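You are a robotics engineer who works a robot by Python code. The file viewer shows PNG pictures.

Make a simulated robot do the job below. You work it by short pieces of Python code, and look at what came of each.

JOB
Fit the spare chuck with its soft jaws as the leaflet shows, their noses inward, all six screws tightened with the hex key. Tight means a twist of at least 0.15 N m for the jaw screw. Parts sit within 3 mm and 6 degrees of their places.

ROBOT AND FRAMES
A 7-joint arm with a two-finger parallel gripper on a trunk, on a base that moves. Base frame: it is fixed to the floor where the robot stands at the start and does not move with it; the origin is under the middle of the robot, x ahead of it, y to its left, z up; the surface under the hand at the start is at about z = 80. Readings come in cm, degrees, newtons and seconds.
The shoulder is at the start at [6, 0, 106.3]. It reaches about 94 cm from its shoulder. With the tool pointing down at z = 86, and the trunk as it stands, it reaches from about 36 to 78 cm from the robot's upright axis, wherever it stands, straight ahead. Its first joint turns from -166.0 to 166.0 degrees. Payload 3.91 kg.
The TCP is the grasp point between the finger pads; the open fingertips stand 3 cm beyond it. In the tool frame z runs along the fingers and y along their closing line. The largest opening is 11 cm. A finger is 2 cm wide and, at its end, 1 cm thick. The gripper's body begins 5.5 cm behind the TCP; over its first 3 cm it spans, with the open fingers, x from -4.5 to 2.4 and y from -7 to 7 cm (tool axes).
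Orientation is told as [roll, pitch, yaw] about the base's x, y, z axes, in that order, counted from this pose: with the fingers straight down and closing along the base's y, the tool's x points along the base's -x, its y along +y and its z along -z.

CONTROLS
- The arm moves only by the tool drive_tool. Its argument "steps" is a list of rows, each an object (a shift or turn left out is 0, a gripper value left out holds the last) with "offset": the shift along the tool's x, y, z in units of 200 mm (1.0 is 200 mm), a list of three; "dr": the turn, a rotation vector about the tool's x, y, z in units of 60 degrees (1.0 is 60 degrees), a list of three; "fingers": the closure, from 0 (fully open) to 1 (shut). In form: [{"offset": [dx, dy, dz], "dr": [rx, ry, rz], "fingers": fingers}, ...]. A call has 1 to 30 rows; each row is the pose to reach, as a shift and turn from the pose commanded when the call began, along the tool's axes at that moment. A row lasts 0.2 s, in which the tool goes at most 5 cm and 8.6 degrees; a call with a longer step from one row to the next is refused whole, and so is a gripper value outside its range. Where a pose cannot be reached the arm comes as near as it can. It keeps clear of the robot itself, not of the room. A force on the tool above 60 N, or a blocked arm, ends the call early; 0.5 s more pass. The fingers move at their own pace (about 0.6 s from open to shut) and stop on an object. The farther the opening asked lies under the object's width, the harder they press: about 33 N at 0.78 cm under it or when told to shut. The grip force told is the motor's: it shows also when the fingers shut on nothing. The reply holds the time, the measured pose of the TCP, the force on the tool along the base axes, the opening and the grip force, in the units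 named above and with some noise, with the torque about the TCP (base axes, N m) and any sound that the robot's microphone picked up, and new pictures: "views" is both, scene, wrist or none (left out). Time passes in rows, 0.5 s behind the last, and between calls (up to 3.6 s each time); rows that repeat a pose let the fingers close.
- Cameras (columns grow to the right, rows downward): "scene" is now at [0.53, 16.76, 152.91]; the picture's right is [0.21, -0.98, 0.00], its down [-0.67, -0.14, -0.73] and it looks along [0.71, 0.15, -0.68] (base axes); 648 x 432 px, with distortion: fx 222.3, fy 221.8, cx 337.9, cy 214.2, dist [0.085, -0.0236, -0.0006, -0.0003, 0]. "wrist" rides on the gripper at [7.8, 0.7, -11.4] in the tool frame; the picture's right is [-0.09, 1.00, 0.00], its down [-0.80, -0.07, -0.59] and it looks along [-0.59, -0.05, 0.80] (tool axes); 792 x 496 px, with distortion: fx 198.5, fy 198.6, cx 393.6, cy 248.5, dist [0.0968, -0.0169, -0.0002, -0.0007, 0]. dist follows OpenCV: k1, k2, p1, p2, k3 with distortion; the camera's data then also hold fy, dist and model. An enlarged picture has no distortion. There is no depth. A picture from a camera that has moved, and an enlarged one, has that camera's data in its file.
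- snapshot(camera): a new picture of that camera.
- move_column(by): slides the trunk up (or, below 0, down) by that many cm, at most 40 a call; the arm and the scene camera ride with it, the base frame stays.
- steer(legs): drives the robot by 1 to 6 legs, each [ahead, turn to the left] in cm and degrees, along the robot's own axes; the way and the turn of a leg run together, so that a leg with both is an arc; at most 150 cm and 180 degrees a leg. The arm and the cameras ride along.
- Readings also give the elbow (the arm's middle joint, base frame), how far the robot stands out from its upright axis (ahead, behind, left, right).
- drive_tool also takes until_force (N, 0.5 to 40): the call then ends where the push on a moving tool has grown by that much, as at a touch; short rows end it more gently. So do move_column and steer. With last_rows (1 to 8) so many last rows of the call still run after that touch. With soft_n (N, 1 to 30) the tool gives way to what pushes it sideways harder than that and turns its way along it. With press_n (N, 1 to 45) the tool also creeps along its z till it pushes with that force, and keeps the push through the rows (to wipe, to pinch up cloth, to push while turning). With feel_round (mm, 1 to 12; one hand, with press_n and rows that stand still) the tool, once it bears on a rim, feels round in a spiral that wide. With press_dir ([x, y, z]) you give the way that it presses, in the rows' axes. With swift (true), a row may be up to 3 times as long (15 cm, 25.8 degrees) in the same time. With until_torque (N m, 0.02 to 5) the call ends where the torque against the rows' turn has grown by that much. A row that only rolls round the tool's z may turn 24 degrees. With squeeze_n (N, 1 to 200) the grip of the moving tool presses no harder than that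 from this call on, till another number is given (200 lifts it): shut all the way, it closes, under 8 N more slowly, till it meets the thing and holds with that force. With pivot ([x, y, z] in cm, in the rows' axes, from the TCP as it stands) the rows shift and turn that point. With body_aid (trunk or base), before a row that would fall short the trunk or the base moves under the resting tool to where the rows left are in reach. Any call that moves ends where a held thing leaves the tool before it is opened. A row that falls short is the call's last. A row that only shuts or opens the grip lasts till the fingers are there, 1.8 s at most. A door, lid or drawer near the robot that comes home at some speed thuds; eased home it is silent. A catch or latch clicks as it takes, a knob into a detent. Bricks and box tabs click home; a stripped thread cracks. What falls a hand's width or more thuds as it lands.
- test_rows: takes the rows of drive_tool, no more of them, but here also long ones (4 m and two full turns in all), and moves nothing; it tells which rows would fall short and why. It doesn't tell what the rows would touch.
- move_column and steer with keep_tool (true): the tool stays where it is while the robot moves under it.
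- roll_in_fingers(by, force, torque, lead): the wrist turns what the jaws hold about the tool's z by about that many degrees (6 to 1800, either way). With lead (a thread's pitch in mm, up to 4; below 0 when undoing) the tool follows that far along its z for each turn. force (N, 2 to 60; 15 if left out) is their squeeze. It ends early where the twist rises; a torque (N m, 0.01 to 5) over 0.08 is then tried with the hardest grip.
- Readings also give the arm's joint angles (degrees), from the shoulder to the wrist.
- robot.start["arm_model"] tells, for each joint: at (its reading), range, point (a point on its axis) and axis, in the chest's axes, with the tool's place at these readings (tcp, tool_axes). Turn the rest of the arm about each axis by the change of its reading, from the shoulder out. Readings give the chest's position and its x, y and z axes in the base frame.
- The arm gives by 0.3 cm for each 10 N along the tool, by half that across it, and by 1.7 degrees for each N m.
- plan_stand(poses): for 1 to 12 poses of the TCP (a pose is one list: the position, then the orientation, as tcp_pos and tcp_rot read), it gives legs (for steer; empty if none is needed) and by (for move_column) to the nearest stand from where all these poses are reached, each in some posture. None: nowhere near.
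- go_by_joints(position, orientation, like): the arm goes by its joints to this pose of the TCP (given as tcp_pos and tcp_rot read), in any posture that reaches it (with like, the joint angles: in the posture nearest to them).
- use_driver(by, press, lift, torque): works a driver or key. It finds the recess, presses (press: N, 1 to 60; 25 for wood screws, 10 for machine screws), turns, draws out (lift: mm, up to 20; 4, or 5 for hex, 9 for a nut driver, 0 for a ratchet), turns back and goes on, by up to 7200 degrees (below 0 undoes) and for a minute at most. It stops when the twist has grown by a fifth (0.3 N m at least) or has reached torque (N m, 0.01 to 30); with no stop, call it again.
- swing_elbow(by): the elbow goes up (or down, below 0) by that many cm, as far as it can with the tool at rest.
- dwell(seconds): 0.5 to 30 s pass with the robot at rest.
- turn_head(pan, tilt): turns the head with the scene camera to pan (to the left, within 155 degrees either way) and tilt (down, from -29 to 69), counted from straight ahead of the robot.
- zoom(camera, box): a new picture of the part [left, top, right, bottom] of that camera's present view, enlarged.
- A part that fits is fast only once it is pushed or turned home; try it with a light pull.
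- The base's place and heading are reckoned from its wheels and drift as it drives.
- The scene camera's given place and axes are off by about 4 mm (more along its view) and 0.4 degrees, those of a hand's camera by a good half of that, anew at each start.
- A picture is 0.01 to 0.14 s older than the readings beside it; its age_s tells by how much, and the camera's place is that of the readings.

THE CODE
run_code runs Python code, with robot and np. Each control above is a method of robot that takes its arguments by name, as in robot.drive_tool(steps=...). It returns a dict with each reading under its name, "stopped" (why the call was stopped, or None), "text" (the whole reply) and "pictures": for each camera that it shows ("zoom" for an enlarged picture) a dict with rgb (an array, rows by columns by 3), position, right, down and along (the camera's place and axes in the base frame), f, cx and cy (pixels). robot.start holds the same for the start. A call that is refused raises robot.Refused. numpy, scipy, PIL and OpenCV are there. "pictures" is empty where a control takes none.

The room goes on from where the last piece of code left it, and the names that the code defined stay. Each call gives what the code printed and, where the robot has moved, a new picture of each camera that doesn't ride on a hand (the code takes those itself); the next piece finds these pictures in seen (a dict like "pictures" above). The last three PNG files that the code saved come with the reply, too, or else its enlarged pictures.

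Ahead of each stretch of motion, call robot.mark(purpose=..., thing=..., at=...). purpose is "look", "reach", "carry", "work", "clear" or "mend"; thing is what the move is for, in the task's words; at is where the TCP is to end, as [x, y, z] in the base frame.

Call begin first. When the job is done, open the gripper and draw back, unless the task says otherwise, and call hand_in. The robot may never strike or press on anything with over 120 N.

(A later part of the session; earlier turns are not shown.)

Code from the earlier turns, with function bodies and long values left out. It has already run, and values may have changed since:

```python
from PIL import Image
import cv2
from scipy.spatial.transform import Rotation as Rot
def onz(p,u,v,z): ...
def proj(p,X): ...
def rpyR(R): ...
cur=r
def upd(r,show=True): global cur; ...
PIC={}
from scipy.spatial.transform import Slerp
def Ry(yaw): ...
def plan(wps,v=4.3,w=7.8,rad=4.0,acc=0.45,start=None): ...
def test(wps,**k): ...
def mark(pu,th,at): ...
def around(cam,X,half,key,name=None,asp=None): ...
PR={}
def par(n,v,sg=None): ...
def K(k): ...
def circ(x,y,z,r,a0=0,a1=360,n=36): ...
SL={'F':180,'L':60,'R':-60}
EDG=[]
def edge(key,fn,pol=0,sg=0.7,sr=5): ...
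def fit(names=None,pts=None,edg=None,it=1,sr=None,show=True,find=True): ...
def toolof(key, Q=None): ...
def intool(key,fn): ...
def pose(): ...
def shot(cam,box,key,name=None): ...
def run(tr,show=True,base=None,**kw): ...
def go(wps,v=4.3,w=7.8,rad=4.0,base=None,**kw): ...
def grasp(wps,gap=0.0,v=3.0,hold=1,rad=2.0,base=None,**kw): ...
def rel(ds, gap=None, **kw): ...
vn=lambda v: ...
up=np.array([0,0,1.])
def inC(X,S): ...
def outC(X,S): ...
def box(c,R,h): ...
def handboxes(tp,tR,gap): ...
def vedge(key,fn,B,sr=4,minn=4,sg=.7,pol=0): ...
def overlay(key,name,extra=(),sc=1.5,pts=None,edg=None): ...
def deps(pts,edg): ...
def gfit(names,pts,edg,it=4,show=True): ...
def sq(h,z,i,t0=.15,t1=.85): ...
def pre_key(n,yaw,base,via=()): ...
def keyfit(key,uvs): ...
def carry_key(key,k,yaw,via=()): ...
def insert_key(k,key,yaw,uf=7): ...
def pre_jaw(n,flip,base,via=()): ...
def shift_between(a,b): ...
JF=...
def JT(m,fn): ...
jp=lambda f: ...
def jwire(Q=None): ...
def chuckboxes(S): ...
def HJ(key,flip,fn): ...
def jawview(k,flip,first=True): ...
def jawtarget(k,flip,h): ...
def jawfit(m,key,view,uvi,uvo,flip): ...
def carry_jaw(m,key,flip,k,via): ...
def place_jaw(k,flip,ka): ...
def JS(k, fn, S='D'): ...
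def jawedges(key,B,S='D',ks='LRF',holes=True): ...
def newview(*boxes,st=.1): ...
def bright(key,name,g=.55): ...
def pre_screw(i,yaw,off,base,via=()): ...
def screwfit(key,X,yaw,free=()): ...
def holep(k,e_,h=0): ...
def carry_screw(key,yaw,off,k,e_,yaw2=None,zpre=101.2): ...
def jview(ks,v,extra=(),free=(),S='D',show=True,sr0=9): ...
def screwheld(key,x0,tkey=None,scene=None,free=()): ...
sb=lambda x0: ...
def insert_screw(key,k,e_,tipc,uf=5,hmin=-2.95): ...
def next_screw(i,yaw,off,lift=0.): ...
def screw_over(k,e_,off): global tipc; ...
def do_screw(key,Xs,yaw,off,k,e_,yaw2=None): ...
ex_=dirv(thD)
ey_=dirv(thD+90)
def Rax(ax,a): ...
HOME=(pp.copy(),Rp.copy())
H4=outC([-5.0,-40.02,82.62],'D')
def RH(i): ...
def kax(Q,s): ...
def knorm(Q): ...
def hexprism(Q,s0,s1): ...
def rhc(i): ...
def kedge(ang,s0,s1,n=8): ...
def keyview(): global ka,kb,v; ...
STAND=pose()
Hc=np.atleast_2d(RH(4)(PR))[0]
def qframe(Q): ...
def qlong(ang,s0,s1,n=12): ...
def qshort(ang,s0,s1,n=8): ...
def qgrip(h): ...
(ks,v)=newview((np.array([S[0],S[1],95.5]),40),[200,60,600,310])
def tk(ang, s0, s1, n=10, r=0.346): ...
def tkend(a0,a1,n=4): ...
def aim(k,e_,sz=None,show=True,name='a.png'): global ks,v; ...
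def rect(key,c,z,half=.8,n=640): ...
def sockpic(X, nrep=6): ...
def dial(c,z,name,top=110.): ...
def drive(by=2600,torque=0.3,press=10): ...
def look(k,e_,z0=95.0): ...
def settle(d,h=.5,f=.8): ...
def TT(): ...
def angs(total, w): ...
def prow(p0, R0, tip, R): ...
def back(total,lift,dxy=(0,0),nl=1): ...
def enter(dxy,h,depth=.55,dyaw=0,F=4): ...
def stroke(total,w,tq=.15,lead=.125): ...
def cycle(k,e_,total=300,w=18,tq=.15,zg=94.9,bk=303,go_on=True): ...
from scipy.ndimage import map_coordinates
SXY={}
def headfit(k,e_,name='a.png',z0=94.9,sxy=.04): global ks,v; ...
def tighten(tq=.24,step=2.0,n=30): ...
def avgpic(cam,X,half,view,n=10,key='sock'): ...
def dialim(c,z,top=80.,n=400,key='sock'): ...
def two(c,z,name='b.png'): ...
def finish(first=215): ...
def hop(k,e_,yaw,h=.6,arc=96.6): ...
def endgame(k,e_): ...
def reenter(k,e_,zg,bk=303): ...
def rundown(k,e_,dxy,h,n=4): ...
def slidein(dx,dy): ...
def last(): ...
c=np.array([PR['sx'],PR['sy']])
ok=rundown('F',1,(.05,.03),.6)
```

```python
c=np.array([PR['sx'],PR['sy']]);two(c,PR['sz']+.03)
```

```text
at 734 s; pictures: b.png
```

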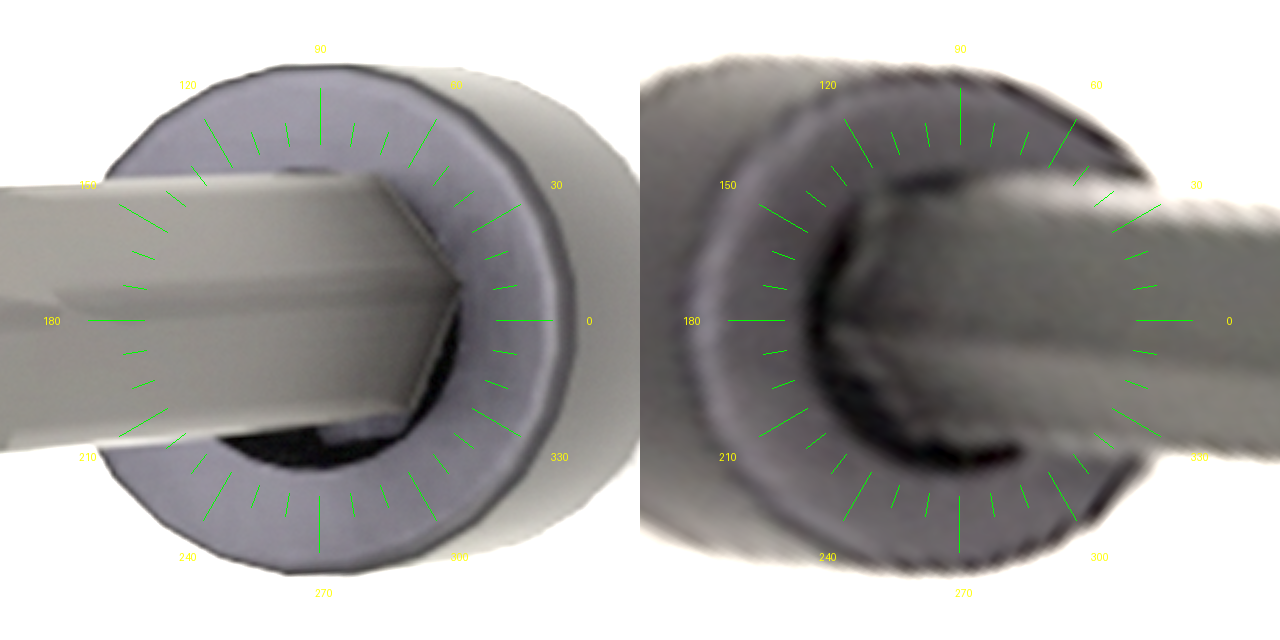

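```python
par('ty',.03,.03);par('tx',.285,.03)
slidein(-.04,-.05)
d=headfit('F',1,z0=94.73,name='b.png')
if d[2]<-.22:
    mark('work','jaw screw',pose()[0]+[0,0,-.2])
    stroke(303,18,.13)
    if not cur['stopped'] and reenter('F',1,94.62):
        ok=last();print(ok)
        d=headfit('F',1,z0=94.55)
```

```text
t 735.3 pos [61.49, 33.62, 103.19] rot [-0.1, -0.1, -172.3] F [-0.1, 0.6, -0.5] T [-0.04, -0.03, -0.03] gap 0.56 gf 32.5 q [-43.2, 4.0, -8.2, 136.2, 1.1, 39.9, -167.8] chz 110.42 STOP: None
  >> joints allow a turn about the tool's z of: [340.0, 0.0]
fit rms 0.32 n 26 tip-head [-0.03 -0.01 -0.36] head-hole [-0.03  0.08] head top above jaw 0.959 rot [  -0.24   -0.15 -172.46]
t 739.5 pos [61.67, 33.42, 103.15] rot [0.2, 0.2, -115.4] F [0.0, -0.3, -0.7] T [0.03, 0.02, 0.0] gap 0.56 gf 33.0 q [-63.7, 4.5, -29.9, 136.5, 3.7, 39.5, 132.2] chz 110.43 STOP: None
  >> joints allow a turn about the tool's z of: [40.0, -310.0]
turned 303.1 tip moved [ 0.13  0.09 -0.01]
t 743.3 pos [61.57, 33.65, 103.69] rot [0.0, 0.1, -172.7] F [0.2, 0.1, -0.2] T [0.02, 0.02, 0.05] gap 0.56 gf 33.1 q [-40.1, 3.1, -4.8, 136.0, 0.4, 40.8, -166.6] chz 110.43 STOP: None
  >> joints allow a turn about the tool's z of: [340.0, 0.0]
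fit rms 0.30 n 26 tip-head [-0.03  0.04  0.31] head-hole [-0.07  0.07] head top above jaw 0.857 rot [  -0.14   -0.04 -172.87]
t 744.8 pos [61.46, 33.53, 103.09] rot [-0.1, 0.1, -172.5] F [0.7, 0.9, 1.1] T [-0.03, -0.02, 0.04] gap 0.56 gf 33.1 q [-40.0, 4.1, -4.7, 136.5, 0.5, 39.5, -166.9] chz 110.43 STOP: None
  >> joints allow a turn about the tool's z of: [340.0, 0.0]
tip moved [-0.07 -0.08 -0.87] depth below head top 0.56
fit rms 0.30 n 26 tip-head [-0.03 -0.   -0.36] head-hole [-0.08  0.07] head top above jaw 0.851 rot [  -0.12   -0.02 -172.67]
t 750.1 pos [62.0, 33.44, 102.87] rot [-0.4, -0.1, -57.1] F [0.2, 0.6, 0.2] T [-0.01, 0.01, 0.0] gap 0.56 gf 33.5 q [-50.1, 5.0, -15.7, 135.7, 1.8, 39.9, 75.8] chz 110.43 STOP: stopped in row 25: the torque grew by the amount asked; the commanded pose is now the measured one
  >> joints allow a turn about the tool's z of: [100.0, -250.0] | stopped in row 25: the torque grew by the amount asked; the commanded pose is now the measured one
turned 244.60000000000002 of 293
t 752.9 pos [61.85, 33.29, 102.87] rot [-0.1, 0.0, -69.5] F [1.4, 1.7, 0.0] T [-0.07, 0.03, 0.14] gap 0.57 gf 32.4 q [-50.6, 4.6, -16.4, 136.1, 1.9, 39.5, 88.1] chz 110.43 STOP: stopped in row 7: the torque grew by the amount asked; the commanded pose is now the measured one
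  >> joints allow a turn about the tool's z of: [80.0, -260.0] | stopped in row 7: the torque grew by the amount asked; the commanded pose is now the measured one
turned 12.4
True
fit rms 0.29 n 26 tip-head [-0.04  0.02 -0.39] head-hole [-0.04  0.05] head top above jaw 0.786 rot [ -0.33  -0.36 -69.62]
at 753 s; pictures: scene, b.png, a.png
```

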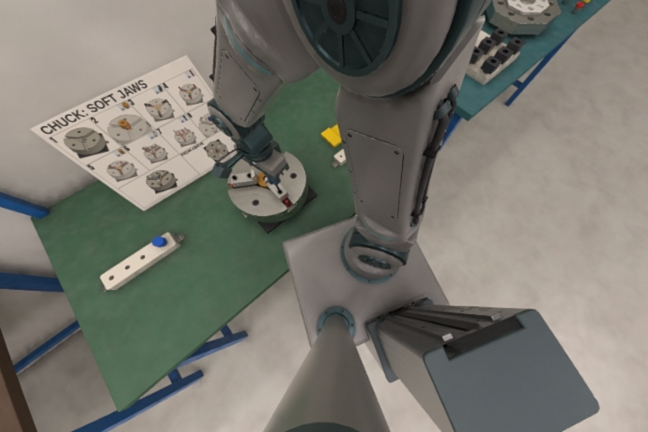

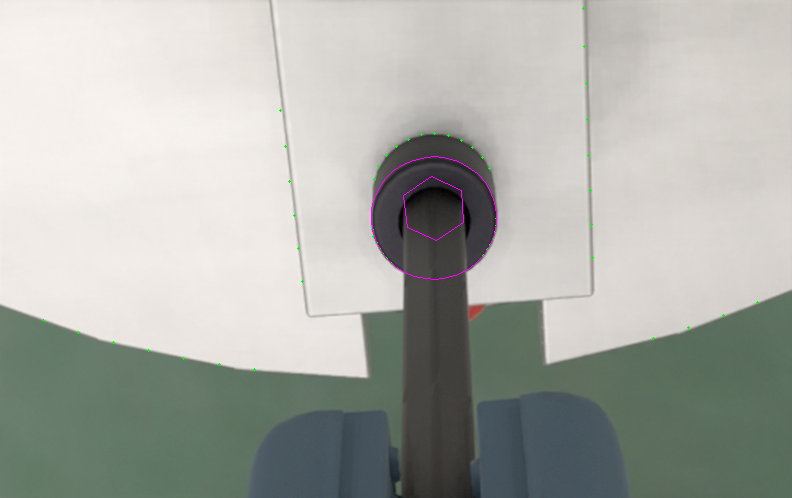

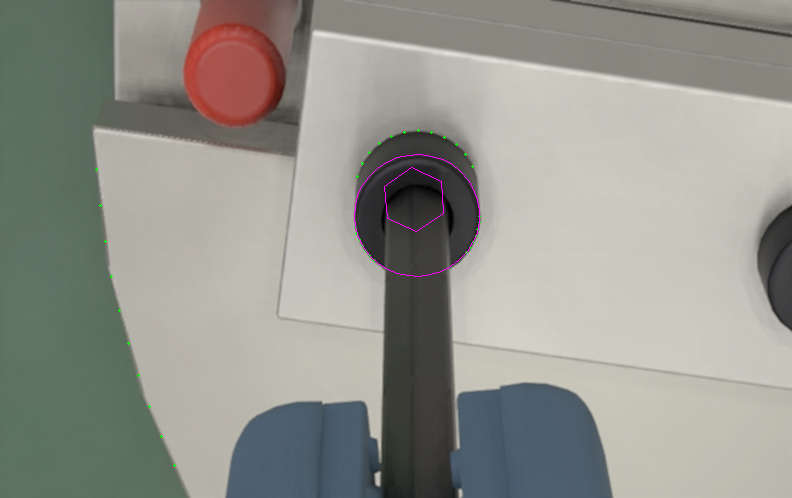

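```python
p0,R0=pose();t=TT();t0=p0+R0@t;y0=rpyR(R0)[2]
Ra=R0@Rot.from_rotvec([0,0,-np.radians(4)]).as_matrix()
Rk0=Ry(PR['thD']);te=Hc+[0,0,.9]
pe=te-Rk0@t
mark('carry','hex key',pe-[0,0,2.7])
pre=[(q-Ra@t,Ra,None) for q in (t0,t0+[0,0,.45],t0+[0,0,1.2])]
pa=pre[-1][0]
WP=[(pa+[0,0,2.2],Ry(y0+8)),(np.array([65.5,16,pa[2]+1.5]),Ry(-28)),(pe+[0,.6,4],Rk0),(pe,Rk0)]
tr=plan(WP,rad=3.5,start=(pa,Ra))
for p,R,g in tr: print(np.round(inC(p+R@t,'D'),1),round(rpyR(R)[2]),end=' | ')
run(pre+tr,base=(p0,R0))
def rackview(name='a.png'):
    global ks,v
    (ks,v)=newview((Hc+[0,0,.6],50),[200,60,600,310]);e0=len(EDG);tp,tR=toolof(ks[0])
    B=handboxes(tp,tR,cur['finger_gap'])+[box(tp+tR@np.array([.28,0,4.4]),tR,np.array([.45,.42,4.55]))]
    for k_,ii in((ks[0],[3,4,5]),(ks[1],[1,2,3,5,6])):
        for i in ii: vedge(k_,rhc(i),B,sr=4)
    fit(vn(v),pts=[],edg=EDG[e0:],it=3,sr=14)
    k0=ks[0];tipW=intool(k0,tk(0,0,0,1,0))(PR)[0];hexr=np.vstack([intool(k0,tk(a,0,0,1))(PR) for a in range(0,361,60)])
    overlay(k0,name,[hexr,rhc(4)(PR)],sc=1.0);print('tip-hole',tipW-Hc);return tipW-Hc
d=rackview()
```

```text
[-8.5 -0.1 97. ] -62 | [-8.3 -3.4 97.3] -55 | [-8.  -7.5 97.1] -47 | [ -7.7 -11.6  97. ] -40 | [ -7.4 -15.6  96.7] -32 | [ -7.1 -19.7  95.8] -25 | [ -6.6 -23.6  94.2] -19 | [ -6.2 -27.5  92.5] -12 | [ -5.8 -31.4  90.8] -6 | [ -5.4 -35.4  89.1] 0 | [ -5.  -38.9  87.2] 7 | [ -5.  -39.8  84.7] 7 | [ -5.  -39.9  83.4] 7 | t 756.4 pos [70.65, -5.68, 92.4] rot [0.1, 0.5, 7.1] F [0.8, 0.5, -0.3] T [-0.01, 0.01, 0.01] gap 0.56 gf 32.6 q [5.8, 36.3, -19.7, 110.7, 19.0, 36.4, -58.7] chz 110.39 STOP: None
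  >> joints allow a turn about the tool's z of: [270.0, -180.0]
rms 0.37 n 274

tip-hole [0.08 0.02 1.03]
at 756 s; pictures: scene, a.png
```

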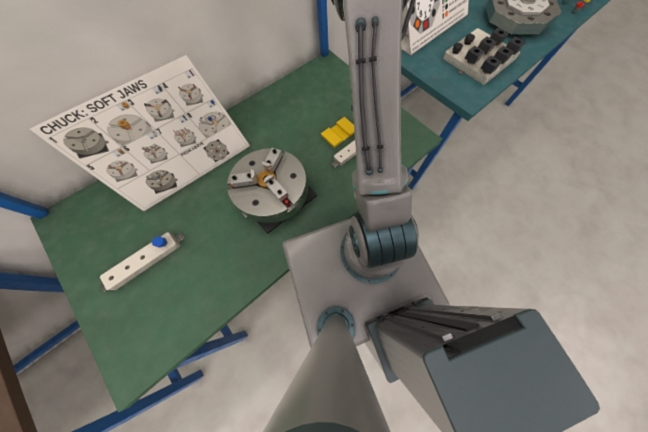

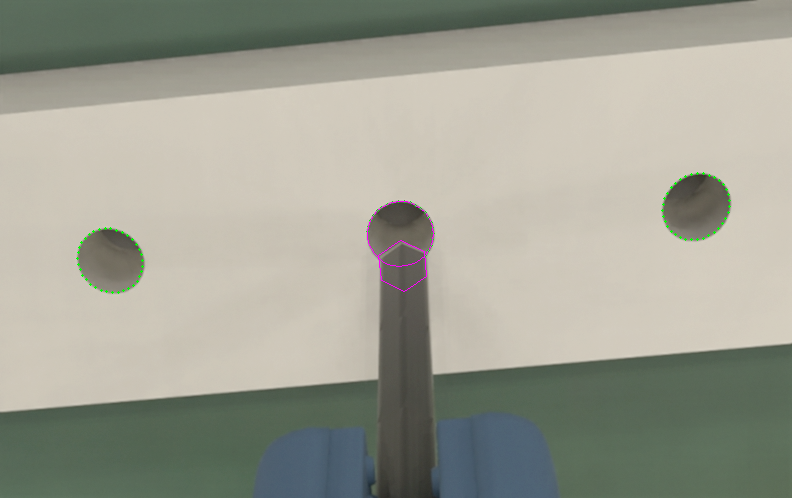

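```python
z0=pose()[0][2]
r=rel([[-.05,-.01,-.35],[-.07,-.015,-.7]]+[[-.07,-.015,-x] for x in (1.0,1.3,1.7,2.1,2.4,2.65,2.8,2.95)],until_force=4)
print(z0-pose()[0][2])
d=rackview()
```

```text
t 759.1 pos [70.63, -5.63, 89.52] rot [0.1, 0.5, 7.1] F [-0.5, 0.1, 0.8] T [-0.02, -0.01, 0.02] gap 0.56 gf 32.5 q [7.3, 39.4, -17.8, 111.0, 20.2, 33.0, -59.8] chz 110.39 STOP: stopped in row 10: the force on the tool changed by as much as was asked; the commanded pose now lies on the row's line, as far along as the tool got
  >> joints allow a turn about the tool's z of: [270.0, -180.0] | stopped in row 10: the force on the tool changed by as much as was asked; the commanded pose now lies on the row's line, as far along as the tool got
2.6656168938507534
rms 0.38 n 269

tip-hole [ 0.02  0.07 -1.81]
at 759 s; pictures: scene, a.png
```

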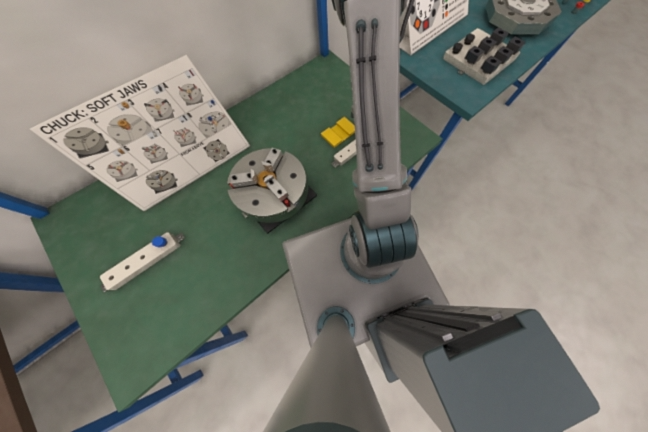

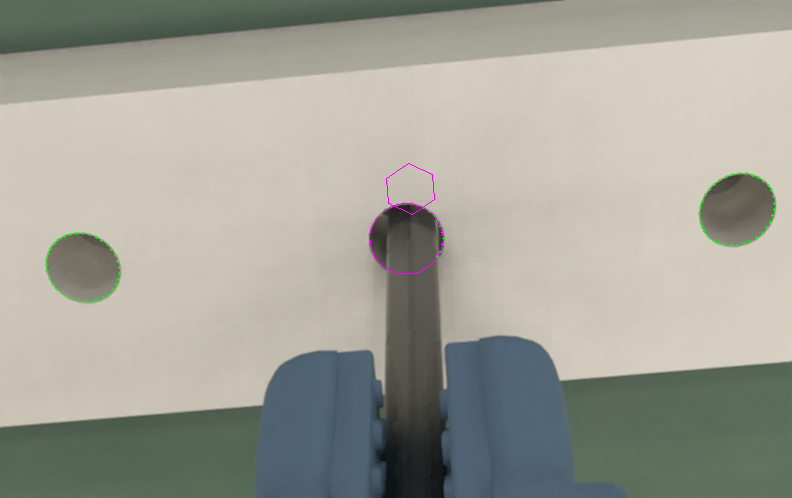

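```python
PV=pose()
mark('clear','hex key',PV[0]+[0,0,6])
run([(PV[0],PV[1],3.0)],base=PV)
(ks2,vq2)=newview([315,150,475,250],[200,60,600,310]);k2=ks2[0]
e2=len(EDG);tp,tR=toolof(k2);B=handboxes(tp,tR,cur['finger_gap'])
for k_,ii in((ks2[1],[1,2,3,5,6]),(k2,[3,5])):
    for i in ii: vedge(k_,rhc(i),B,sr=4)
fit(vn(vq2),pts=[],edg=EDG[e2:],it=3,sr=12)
par('qx',.1,.02);par('qy',0,.06);par('qa',6.9,.3);par('qb',0,3);par('qc',0,8)
e4=len(EDG)
edge(k2,qlong(120,.6,6.2),sr=4);edge(k2,qlong(240,.6,6.2),sr=4)
fit(['qy','qb'],pts=[],edg=EDG[e4:],it=3,sr=8)
overlay(k2,'a.png',[qshort(0,0,3.3)(PR),qshort(180,0,3.3)(PR)],sc=1.3);bright(ks2[1],'b.png',.7)
```

```text
t 759.8 pos [70.63, -5.63, 89.5] rot [0.1, 0.5, 7.1] F [0.4, 0.9, -0.3] T [-0.02, 0.01, 0.0] gap 3.04 gf 0.0 q [7.3, 39.4, -17.8, 111.0, 20.3, 32.9, -59.8] chz 110.39 STOP: None
  >> mean force: [0.11, 0.17, 0.14] | joints allow a turn about the tool's z of: [270.0, -180.0]
rms 0.29 n 252

rms 0.71 n 24
qy=0.071±0.007  qb=-0.777±0.103
at 760 s; pictures: scene, a.png, b.png
```

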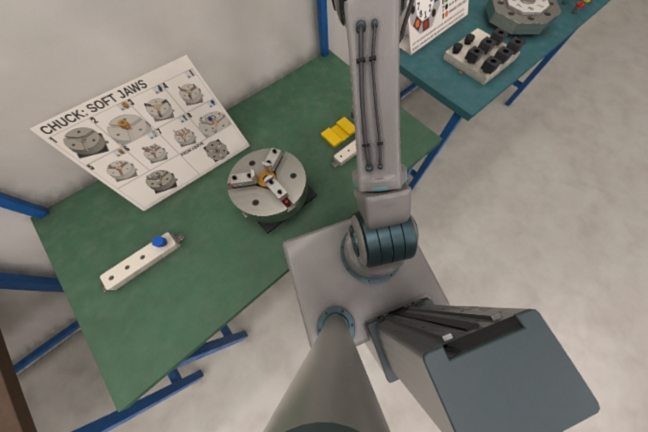

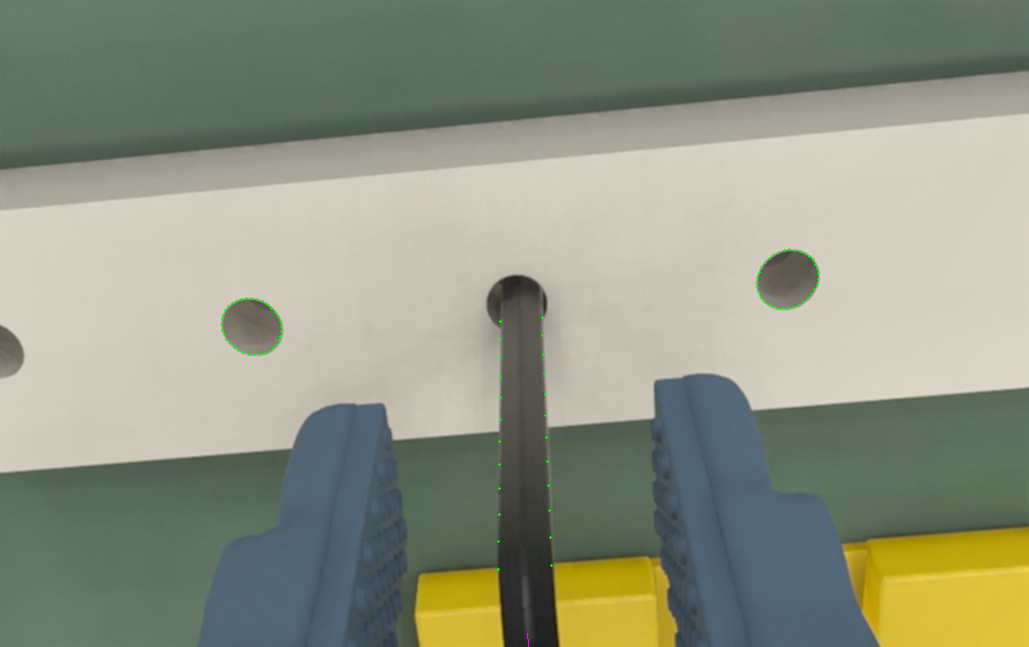

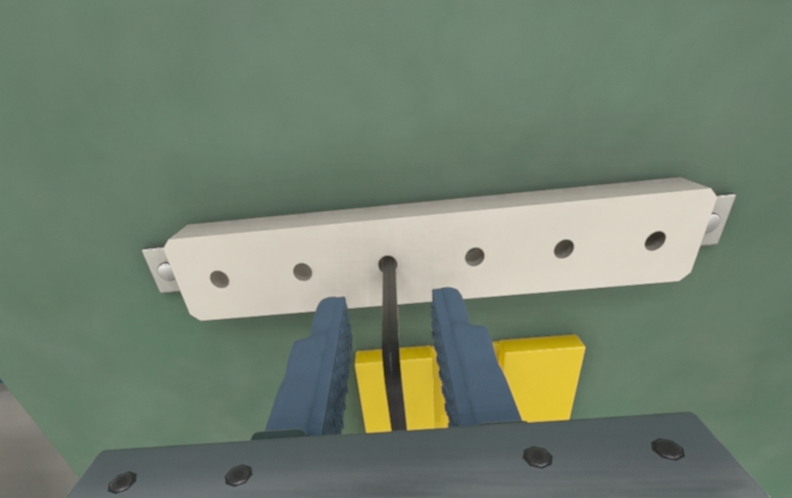

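```python
Rl=Rax(ey_,6.9)
Gp=Hc+.1*ex_+.03*ey_+Rl@(STAND[0]-Hc);GR=Rl@STAND[1]
print(Gp,rpyR(GR),Rl@up)
p0,R0=pose()
wa=p0+[0,0,6.2]+.3*ex_
Rm=Slerp([0,1],Rot.from_matrix([GR,R0]))([.45]).as_matrix()[0]
wb=np.array([*(H4+4.4*ey_+.8*ex_)[:2],96.0])
wc=Gp-4.6*GR[:,2];wd=Gp-2.6*GR[:,2]
WP=[(wa,R0,3.0),(wb,Rm,3.0),(wc,GR,3.0),(wd,GR,3.0)]
test(WP,rad=2.5)
o,Rk=qframe(PR)
KP=np.vstack([o+np.linspace(0,7.45,16)[:,None]*Rk[:,2],o+7.45*Rk[:,2]+np.linspace(0,3.4,8)[:,None]*Rk[:,0]])
for pp_,RR_,g in plan(WP,rad=2.5):
    L=(KP-pp_)@RR_
    dmin=min(np.linalg.norm(np.maximum(np.abs(L-c_)-h,0),axis=1).min() for c_,h in (([0,2.1,-1.25],[1,.7,4.25]),([0,-2.1,-1.25],[1,.7,4.25]),([-1.05,0,-7],[3.45,7,1.5])))
    print(np.round(inC(pp_,'D'),1),np.round(rpyR(RR_)),round(dmin,1))
```

```text
[70.68 -4.   86.81] [ -9.36 -44.44 -76.27] [0.12 0.01 0.99]
16 rows: every row is in reach
[ -4.5 -40.   91.5] [0. 0. 7.] 1.3
[ -4.3 -39.5  95.3] [0. 0. 7.] 2.5
[ -4.3 -39.1  95.6] [-3. -2.  1.] 2.9
[ -4.2 -38.7  95.8] [-6. -5. -6.] 3.1
[ -4.2 -38.1  95.9] [ -8.  -8. -12.] 3.3
[ -4.2 -37.5  95.9] [-10. -12. -18.] 3.4
[ -4.2 -36.9  95.8] [-12. -16. -25.] 3.6
[ -4.2 -36.5  95.7] [-13. -19. -31.] 3.6
[ -4.2 -36.   95.3] [-14. -23. -37.] 3.6
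[ -4.1 -35.6  94.7] [-15. -27. -44.] 3.3
[ -4.1 -35.4  93.7] [-15. -31. -50.] 2.7
[ -4.1 -35.4  92.6] [-14. -35. -57.] 2.2
[ -4.  -35.3  91.6] [-13. -39. -65.] 2.1
[ -4.  -35.2  90.6] [-11. -43. -72.] 2.2
[ -4.  -35.6  89.6] [ -9. -44. -76.] 2.0
[ -4.1 -36.6  88.6] [ -9. -44. -76.] 1.5
at 760 s; pictures: scene
```

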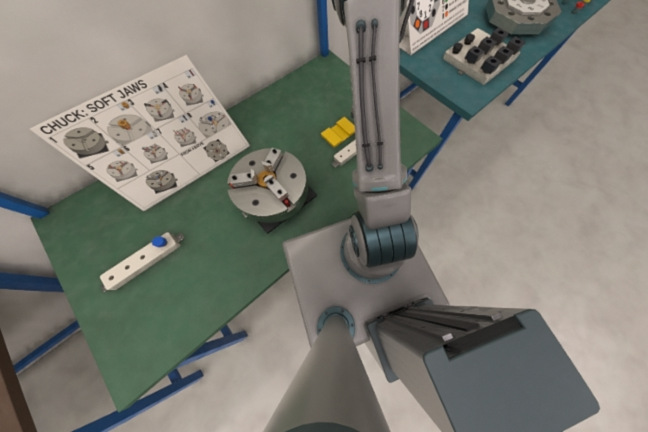

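```python
mark('reach','hex key',Gp)
go(WP,rad=2.5,base=(p0,R0))
(ks,vq)=newview((H4+[0,0,3.5],100),[0,0,792,496]);kq=ks[0]
eq0=len(EDG)
for i in (2,3): vedge(ks[1],rhc(i),[],sr=4)
edge(kq,lambda Q:circ(Hc[0],Hc[1],Hc[2],Q['rhr'],PR['thD']+45,PR['thD']+200,14),sr=3)
fit(vn(vq),pts=[],edg=EDG[eq0:],it=3,sr=12)
par('qa',6.9,3)
edge(kq,qlong(0,.4,6.0),sr=4);edge(kq,qlong(180,.4,6.0),sr=4)
fit(['qx','qa'],pts=[],edg=EDG[-2:],it=3,sr=10)
overlay(kq,'a.png',[qshort(0,0,3.3)(PR),qshort(180,0,3.3)(PR)],sc=1.3)
tp,tR=toolof(kq);o,Rk=qframe(PR)
gpt=o+2.8*Rk[:,2];print('grip point in tool',(gpt-tp)@tR,'key axis in tool',Rk[:,2]@tR)
```

```text
t 763.4 pos [70.49, -2.14, 88.55] rot [-8.9, -44.5, -76.3] F [0.0, -0.2, 0.2] T [0.0, 0.0, -0.02] gap 3.04 gf 0.0 q [-48.3, 65.3, -59.0, 125.7, 52.5, 7.6, 27.7] chz 110.39 STOP: None
  >> joints allow a turn about the tool's z of: [170.0, -320.0]
rms 0.45 n 86

rms 2.96 n 11
qx=0.041±0.009  qa=6.378±0.172
grip point in tool [0.1  0.07 4.69] key axis in tool [-0.71  0.   -0.7 ]
at 763 s; pictures: scene, a.png
```

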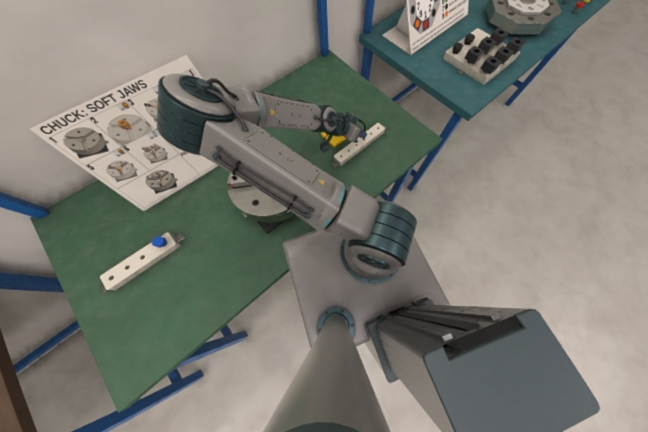

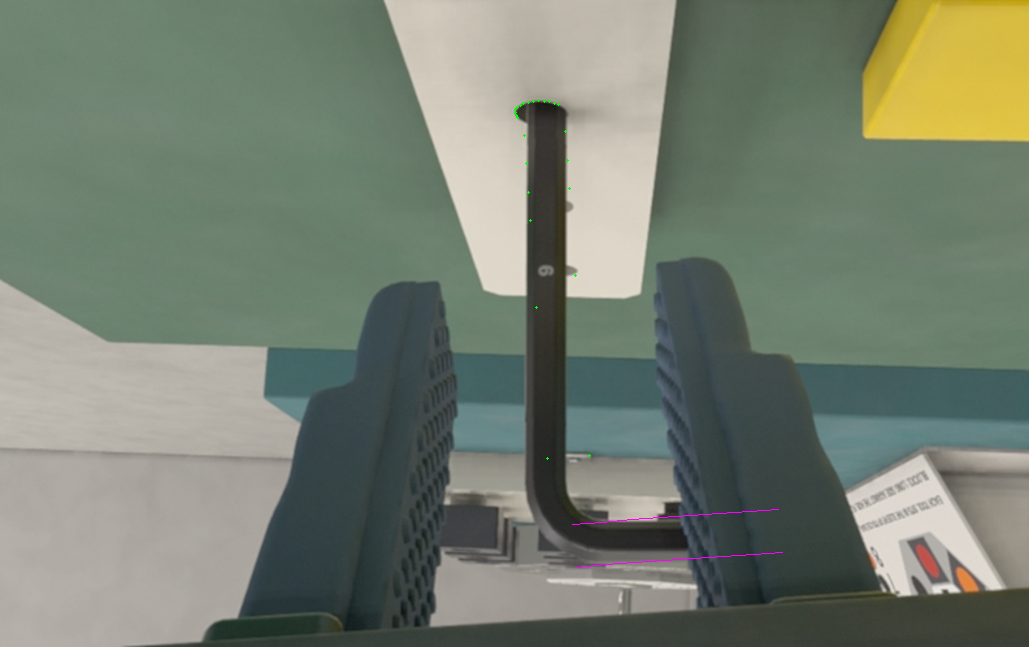

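```python
best=None
g=cv2.GaussianBlur(PIC[kq]['rgb'].astype(np.float32).mean(2),(0,0),3)
for qa in np.arange(-8,9,.5):
    for qx in (-.1,-.05,0,.05,.1):
        PR['qa'],PR['qx']=qa,qx;o,Rk=qframe(PR);uv=proj(K(kq),o+np.linspace(.5,6.2,30)[:,None]*Rk[:,2])
        s=map_coordinates(g,uv.T[::-1],order=1).mean()
        if best is None or s<best[0]: best=(s,qa,qx)
print(best);par('qa',best[1],3);par('qx',best[2],.08)
for e in EDG[-2:]: e['sr']=4
fit(['qx','qa'],pts=[],edg=EDG[-2:],it=3,sr=6)
overlay(kq,'a.png',[qshort(0,0,3.3)(PR),qshort(180,0,3.3)(PR)],sc=1.3)
tp,tR=toolof(kq);o,Rk=qframe(PR)
gpt=o+2.8*Rk[:,2];print('grip point in tool',(gpt-tp)@tR,'key axis in tool',Rk[:,2]@tR)
```

```text
(np.float32(24.972872), np.float64(4.0), 0.1)
rms 1.1 n 24
qx=0.097±0.009  qa=2.320±0.146
grip point in tool [ 0.1  -0.07  4.69] key axis in tool [-0.71 -0.07 -0.7 ]
at 763 s; pictures: a.png
```

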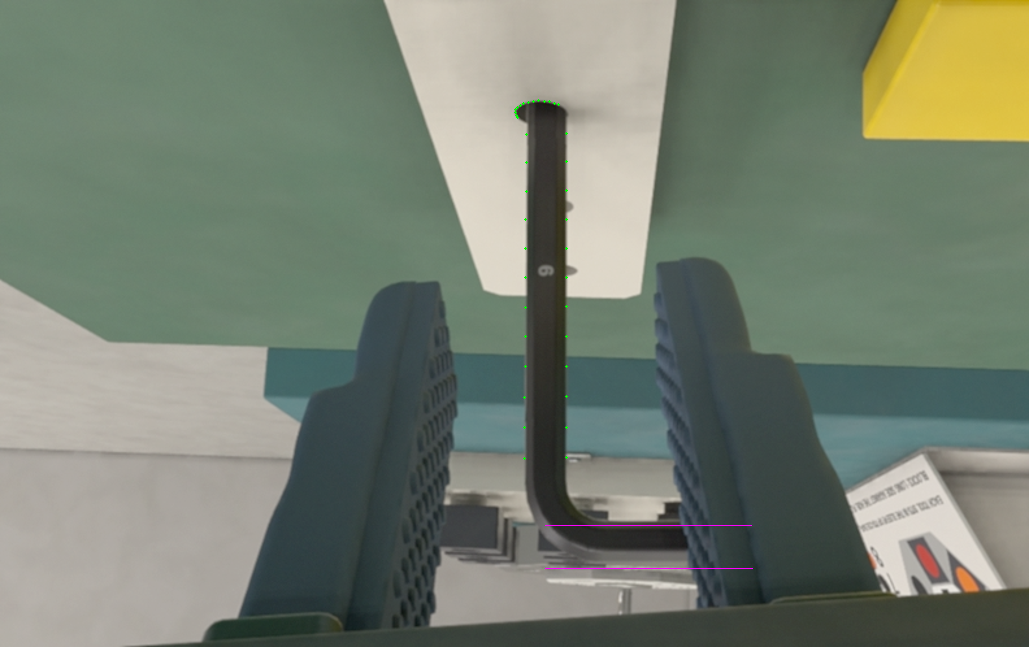

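```python
Rd=Rax(ey_,-4.3)
Rs=Rd@tR;ps=gpt-Rs@np.array([0,0,2.35])
print('axis in new tool',Rk[:,2]@Rs,'short in new tool',Rk[:,0]@Rs)
p0,R0=pose()
pc=p0+(ps-tp);Rc=Rd@R0
mark('reach','hex key',pc)
grasp([(pc,Rc,3.0)],gap=0,v=1.2,base=(p0,R0))
around('wrist',H4+[0,0,3],80,'k4w');bright('k4w','a.png',.7)
print(HOME[0],rpyR(HOME[1]))
```

```text
axis in new tool [-0.71  0.   -0.7 ] short in new tool [-0.    1.    0.01]
t 765.0 pos [70.28, -3.76, 86.75] rot [-3.5, -45.1, -79.9] F [-0.5, -0.2, 0.7] T [-0.03, 0.03, 0.01] gap 0.62 gf 33.4 q [-39.9, 60.8, -50.2, 126.2, 53.0, -3.3, 26.3] chz 110.39 STOP: None
  >> mean force: [-0.61, -0.13, 0.12] | joints allow a turn about the tool's z of: [180.0, -350.0]
[78.56 -2.24 83.52] [  0.    45.   -83.11]
at 765 s; pictures: scene, a.png
```

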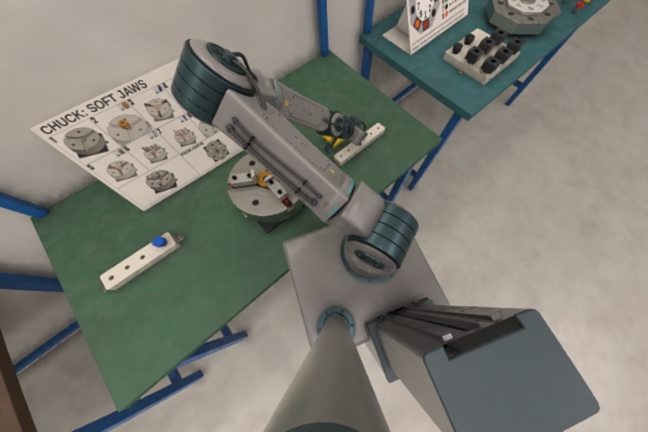

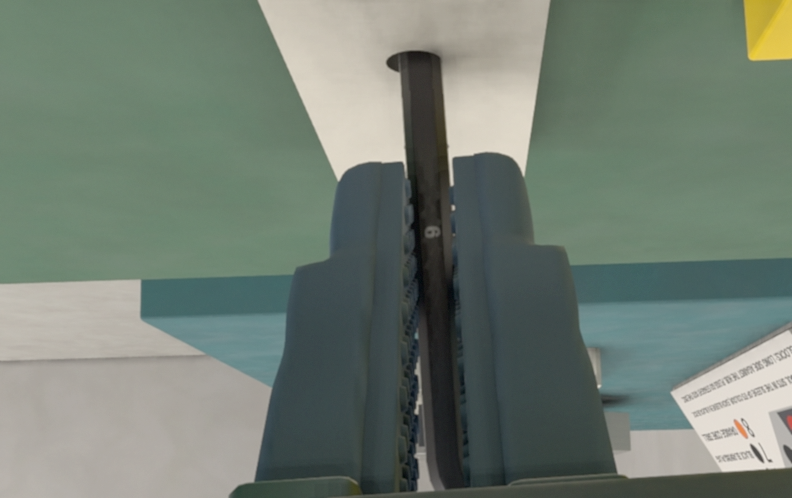

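```python
p0,R0=pose();ug=np.array([0,0,2.35]);G0=p0+R0@ug
Rp_=HOME[1];Gh=outC([3.72,-35.8,81.72],'D')
sl=Slerp([0,1],Rot.from_matrix([R0,Rp_]));Rt=lambda s:sl([s]).as_matrix()[0]
WG=[(G0+3.3*Rk[:,2],R0),(G0+(Gh-G0)*[.5,.5,0]+[0,0,3.7],Rt(.5)),(Gh+[0,0,4.0],Rt(.92)),(Gh+[0,0,1.3],Rp_)]
WP=[(g-R@ug,R) for g,R in WG]
test(WP,rad=1.5,v=2.5)
tipT=ug+4.6*np.array([.71,0,.70]);bendT=ug-4.6*np.array([.71,0,.70])
for p,R,g in plan(WP,rad=1.5,v=2.5): print(np.round(inC(p+R@tipT,'D'),1),np.round(inC(p+R@bendT,'D'),1),np.round(rpyR(R)))
```

```text
15 rows: every row is in reach
[ -4.8 -39.8  81.8] [ -4.4 -39.8  91. ] [ -3. -45. -80.]
[ -4.3 -39.7  83.7] [ -3.9 -39.9  92.9] [ -3. -44. -80.]
[ -3.8 -38.8  84. ] [ -3.5 -40.2  93. ] [ -3. -37. -81.]
[ -3.2 -37.9  84.2] [ -2.9 -40.5  93. ] [ -2. -29. -81.]
[ -2.5 -37.   84.4] [ -2.2 -40.7  92.8] [ -2. -21. -82.]
[ -1.8 -36.1  84.8] [ -1.5 -40.9  92.6] [ -2. -14. -82.]
[ -1.1 -35.2  85.2] [ -0.9 -41.   92.3] [ -1.  -6. -82.]
[ -0.4 -34.4  85.4] [ -0.2 -41.1  91.7] [ -1.   2. -82.]
[  0.5 -33.6  85.4] [  0.6 -41.   90.8] [ -1.   9. -83.]
[  1.3 -32.8  85.3] [  1.5 -40.9  89.5] [ -1.  17. -83.]
[  2.2 -32.2  85.2] [  2.3 -40.8  88.3] [ -0.  24. -83.]
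[  3.  -31.6  85.1] [  3.1 -40.6  87.1] [ -0.  32. -83.]
[  3.6 -31.3  84.7] [  3.6 -40.4  85.6] [ -0.  39. -83.]
[  3.7 -31.2  83.6] [  3.7 -40.4  83.9] [ -0.  43. -83.]
[  3.7 -31.2  83.1] [  3.7 -40.4  83. ] [  0.  45. -83.]
at 765 s; pictures: scene
```

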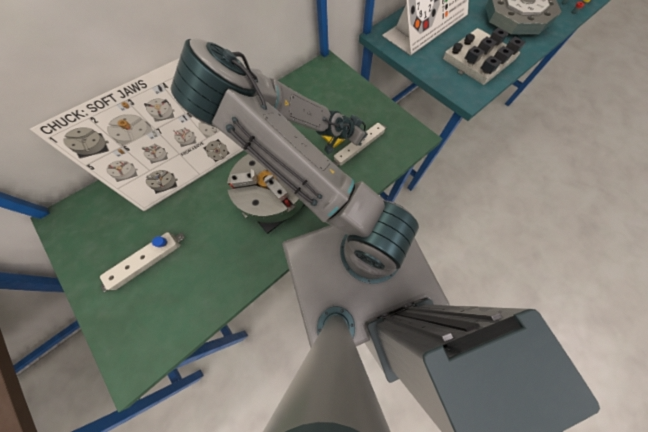

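```python
pre=[(p0+s*Rk[:,2],R0,None) for s in (.7,1.7,2.7)]
WG=[(G0+3.7*Rk[:,2],Rt(.03)),(G0+(Gh-G0)*[.5,.5,0]+[0,0,3.9],Rt(.5)),(Gh+[0,0,4.0],Rt(.92)),(Gh+[0,0,1.3],Rp_)]
WP=[(g-R@ug,R) for g,R in WG]
tr=plan(WP,rad=1.2,v=2.5,start=pre[-1][:2])
mark('carry','hex key',Gh-Rp_@ug)
run(pre+tr,base=(p0,R0))
(ks,v)=newview((Gh,90),[150,30,650,343]);bright(ks[0],'a.png',.7)
around('scene',Gh,38,'k9s');bright('k9s','b.png',.7)
tp,tR=pose();print(inC(tp+tR@ug,'D'))
```

```text
t 769.0 pos [78.63, -2.15, 84.51] rot [0.5, 45.1, -83.0] F [-1.0, -0.4, 0.6] T [0.0, 0.01, 0.01] gap 0.62 gf 32.8 q [8.1, 68.9, -28.5, 74.3, 53.2, 89.4, 15.0] chz 110.37 STOP: None
  >> joints allow a turn about the tool's z of: [160.0, -250.0]
[  3.84 -35.75  82.9 ]
at 769 s; pictures: scene, a.png, b.png
```

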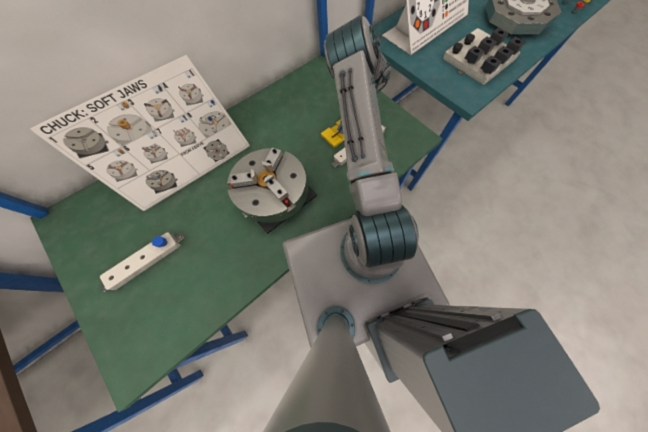

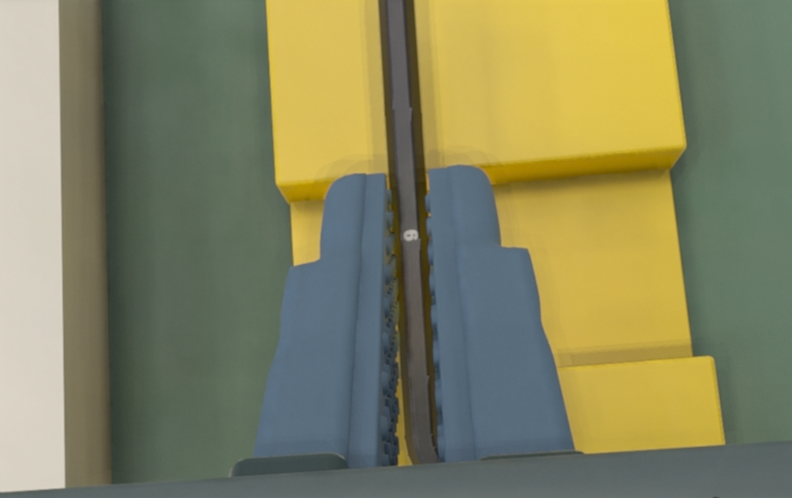

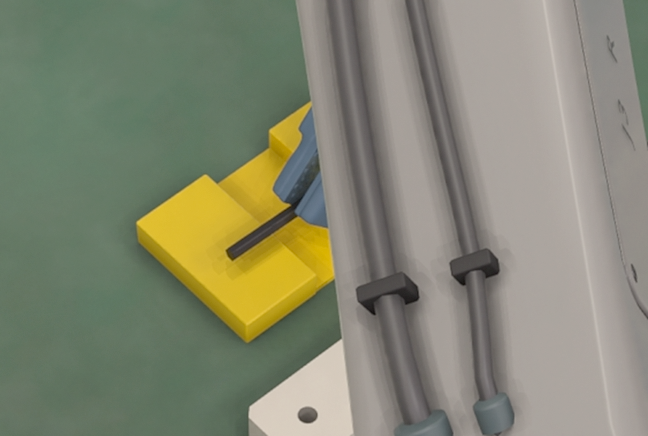

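```python
z0=pose()[0][2]
r=rel([[-.05,0,-.3]]+[[-.1,0,-x] for x in (.6,.85,1.05,1.2,1.35,1.5)],until_force=3)
tp,tR=pose();print(z0-tp[2],inC(tp+tR@ug,'D'))
(ks,v)=newview((Gh,110));bright(ks[0],'a.png',.7)
around('scene',Gh,38,'k9s');bright('k9s','b.png',.7)
```

```text
t 770.5 pos [78.4, -2.12, 83.63] rot [0.4, 45.1, -83.0] F [0.0, 0.8, 1.2] T [0.0, 0.02, -0.03] gap 0.62 gf 33.3 q [8.4, 69.7, -28.2, 74.0, 53.3, 88.7, 14.7] chz 110.37 STOP: stopped in row 5: the force on the tool changed by as much as was asked; the commanded pose now lies on the row's line, as far along as the tool got
  >> joints allow a turn about the tool's z of: [160.0, -250.0] | stopped in row 5: the force on the tool changed by as much as was asked; the commanded pose now lies on the row's line, as far along as the tool got
0.9799560753291132 [  3.59 -35.86  81.92]
at 771 s; pictures: scene, a.png, b.png
```

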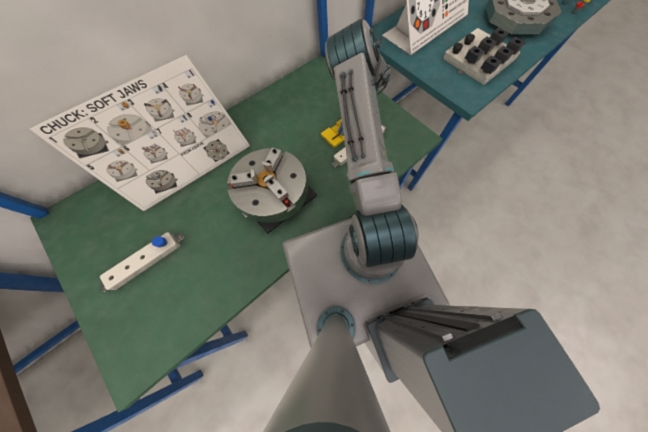

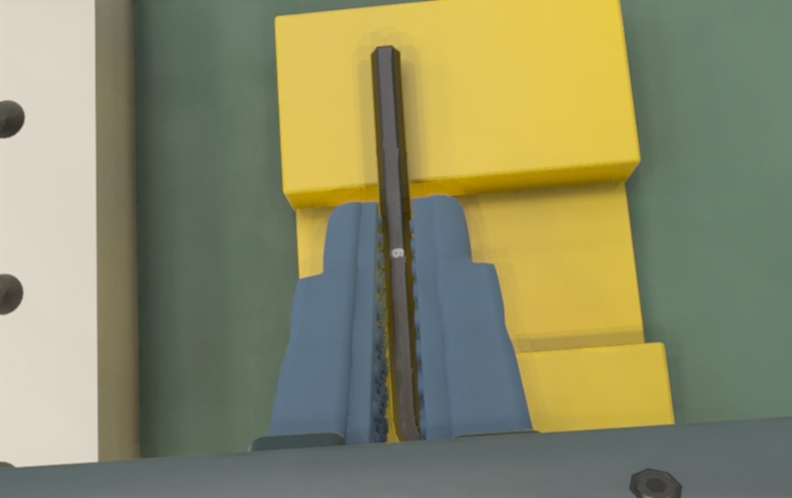

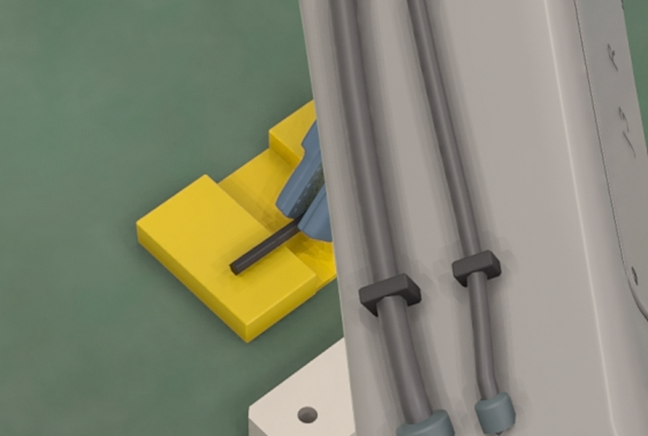

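```python
PL=outC([6.84,36.5,85.0],'D');print(PL)
p=avgpic('scene',PL-[0,0,.8],16,None,key='pl0');p.pop('view');Image.fromarray(np.clip(255*(p['rgb']/255.)**.7,0,255).astype(np.uint8)).resize((972,654),Image.BICUBIC).save('a.png')
shot('scene',[175,90,255,170],'lf','b.png')
print([k for k in PIC if 'pl' in k.lower() or 'leaf' in k.lower()])
print({k:round(x,3) for k,x in PR.items() if k.startswith(('m','n','b','u')) and not k.startswith('v_')})
```

```text
[72.77 71.7  85.  ]
['pl0']
{'bx': 107.26, 'by': 25.526, 'bz': 85.392, 'br': 2.918, 'bri': 1.0, 'm1x': 98.855, 'm1y': 26.265, 'm1t': 97.068, 'mz': 83.783, 'md': 2.201, 'bz2': 82.0, 'brs': 2.0, 'ml': 3.479, 'mw': 1.097, 'mW': 1.588, 'mf': 0.948, 'mhr': 0.441, 'mp': 0.646, 'm3x': 63.786, 'm3y': -17.536, 'm3t': -99.375, 'm2x': 58.341, 'm2y': 10.737, 'm2t': 21.217, 'uy': -0.016, 'ug': 2.258, 'ua': 46.233, 'ul': 4.596, 'udy': 0.025}
at 771 s; pictures: a.png, b.png
```

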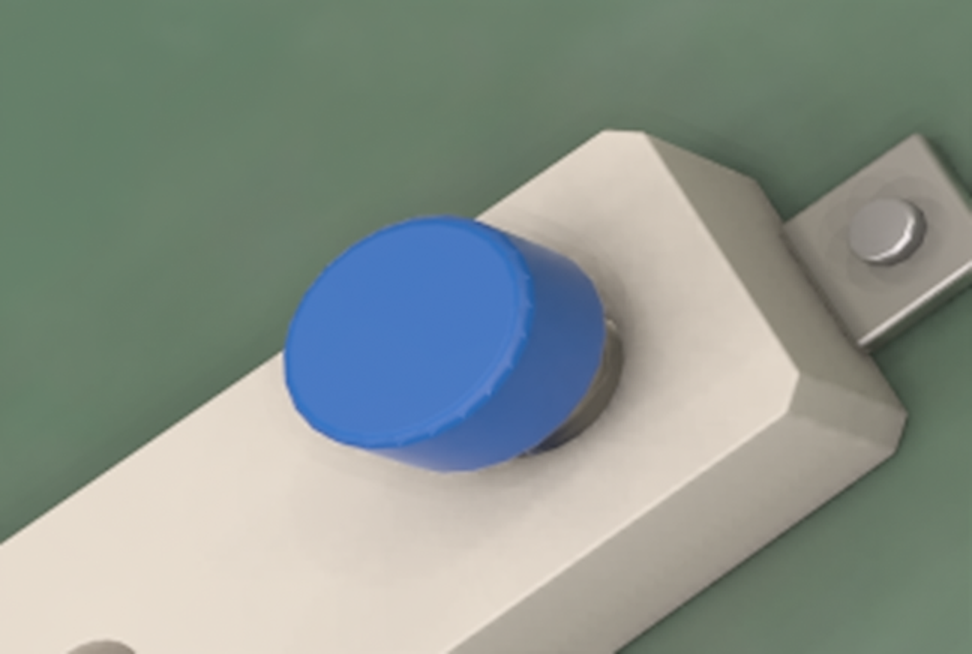

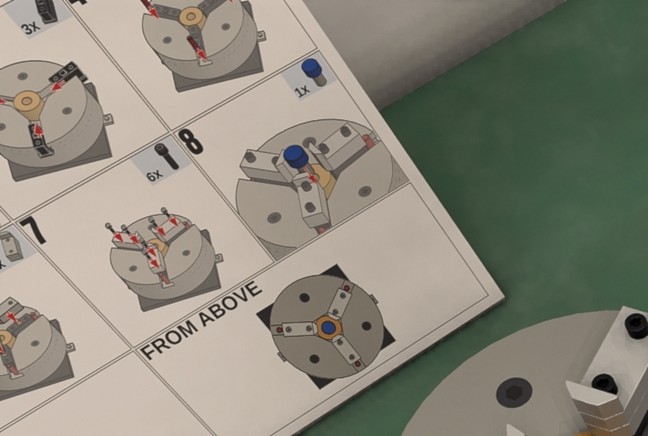

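```python
acc=0
for i in range(12):
    p=shot('scene',[200,96,226,113],'lf2');acc=acc+p['rgb'].astype(np.float32)
Image.fromarray(np.clip(255*(acc/12/255.)**.7,0,255).astype(np.uint8)).resize((972,654),Image.BICUBIC).save('b.png')
par('gx',PL[0],.5);par('gy',PL[1],.5);par('gz',85.45,.1);par('gr',1.5,.3);par('gh',1.7,.5)
cam=K('pl0');az=np.degrees(np.arctan2(*(cam['position']-PL)[[1,0]]));print(az,cam['position'])
Y=onz(cam,(408+.5)/1.5-.5,(331+.5)/1.5-.5,85.45);PR['gx'],PR['gy']=Y[:2]
e0=len(EDG)
edge('pl0',lambda Q:circ(Q['gx'],Q['gy'],Q['gz'],Q['gr'],az+95,az+265,24),sr=5)
fit(['gx','gy','gr'],pts=[],edg=EDG[e0:],it=3,sr=14)
edge('pl0',lambda Q:circ(Q['gx'],Q['gy'],Q['gz']-Q['gh'],Q['gr'],az-85,az+85,24),sr=5)
fit(['gx','gy','gr','gh'],pts=[],edg=EDG[e0:],it=3,sr=14)
overlay('pl0','a.png',[circ(PR['gx'],PR['gy'],PR['gz'],PR['gr']),circ(PR['gx'],PR['gy'],82.95,1.0)],sc=1.5)
print(inC([PR['gx'],PR['gy'],0],'D'),PR['zf'],[PR['sr'+k] for k in SL])
print(JF.keys())
```

```text
-142.70665794188793 [ 26.8   36.69 154.29]
rms 0.29 n 24
gx=72.716±0.014  gy=71.652±0.012  gr=1.569±0.012
rms 1.92 n 40
gx=72.769±0.012  gy=71.690±0.010  gr=1.519±0.010  gh=1.919±0.037
[ 6.84 36.49  0.  ] 87.79331547281994 [6.304828710845355, 6.312715512684632, 6.315789376996395]
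dict_keys(['side+', 'side-', 'end', 'hi', 'ho', 'nb', 'nf', 'nfb', 'endb'])
at 771 s; pictures: b.png, a.png
```

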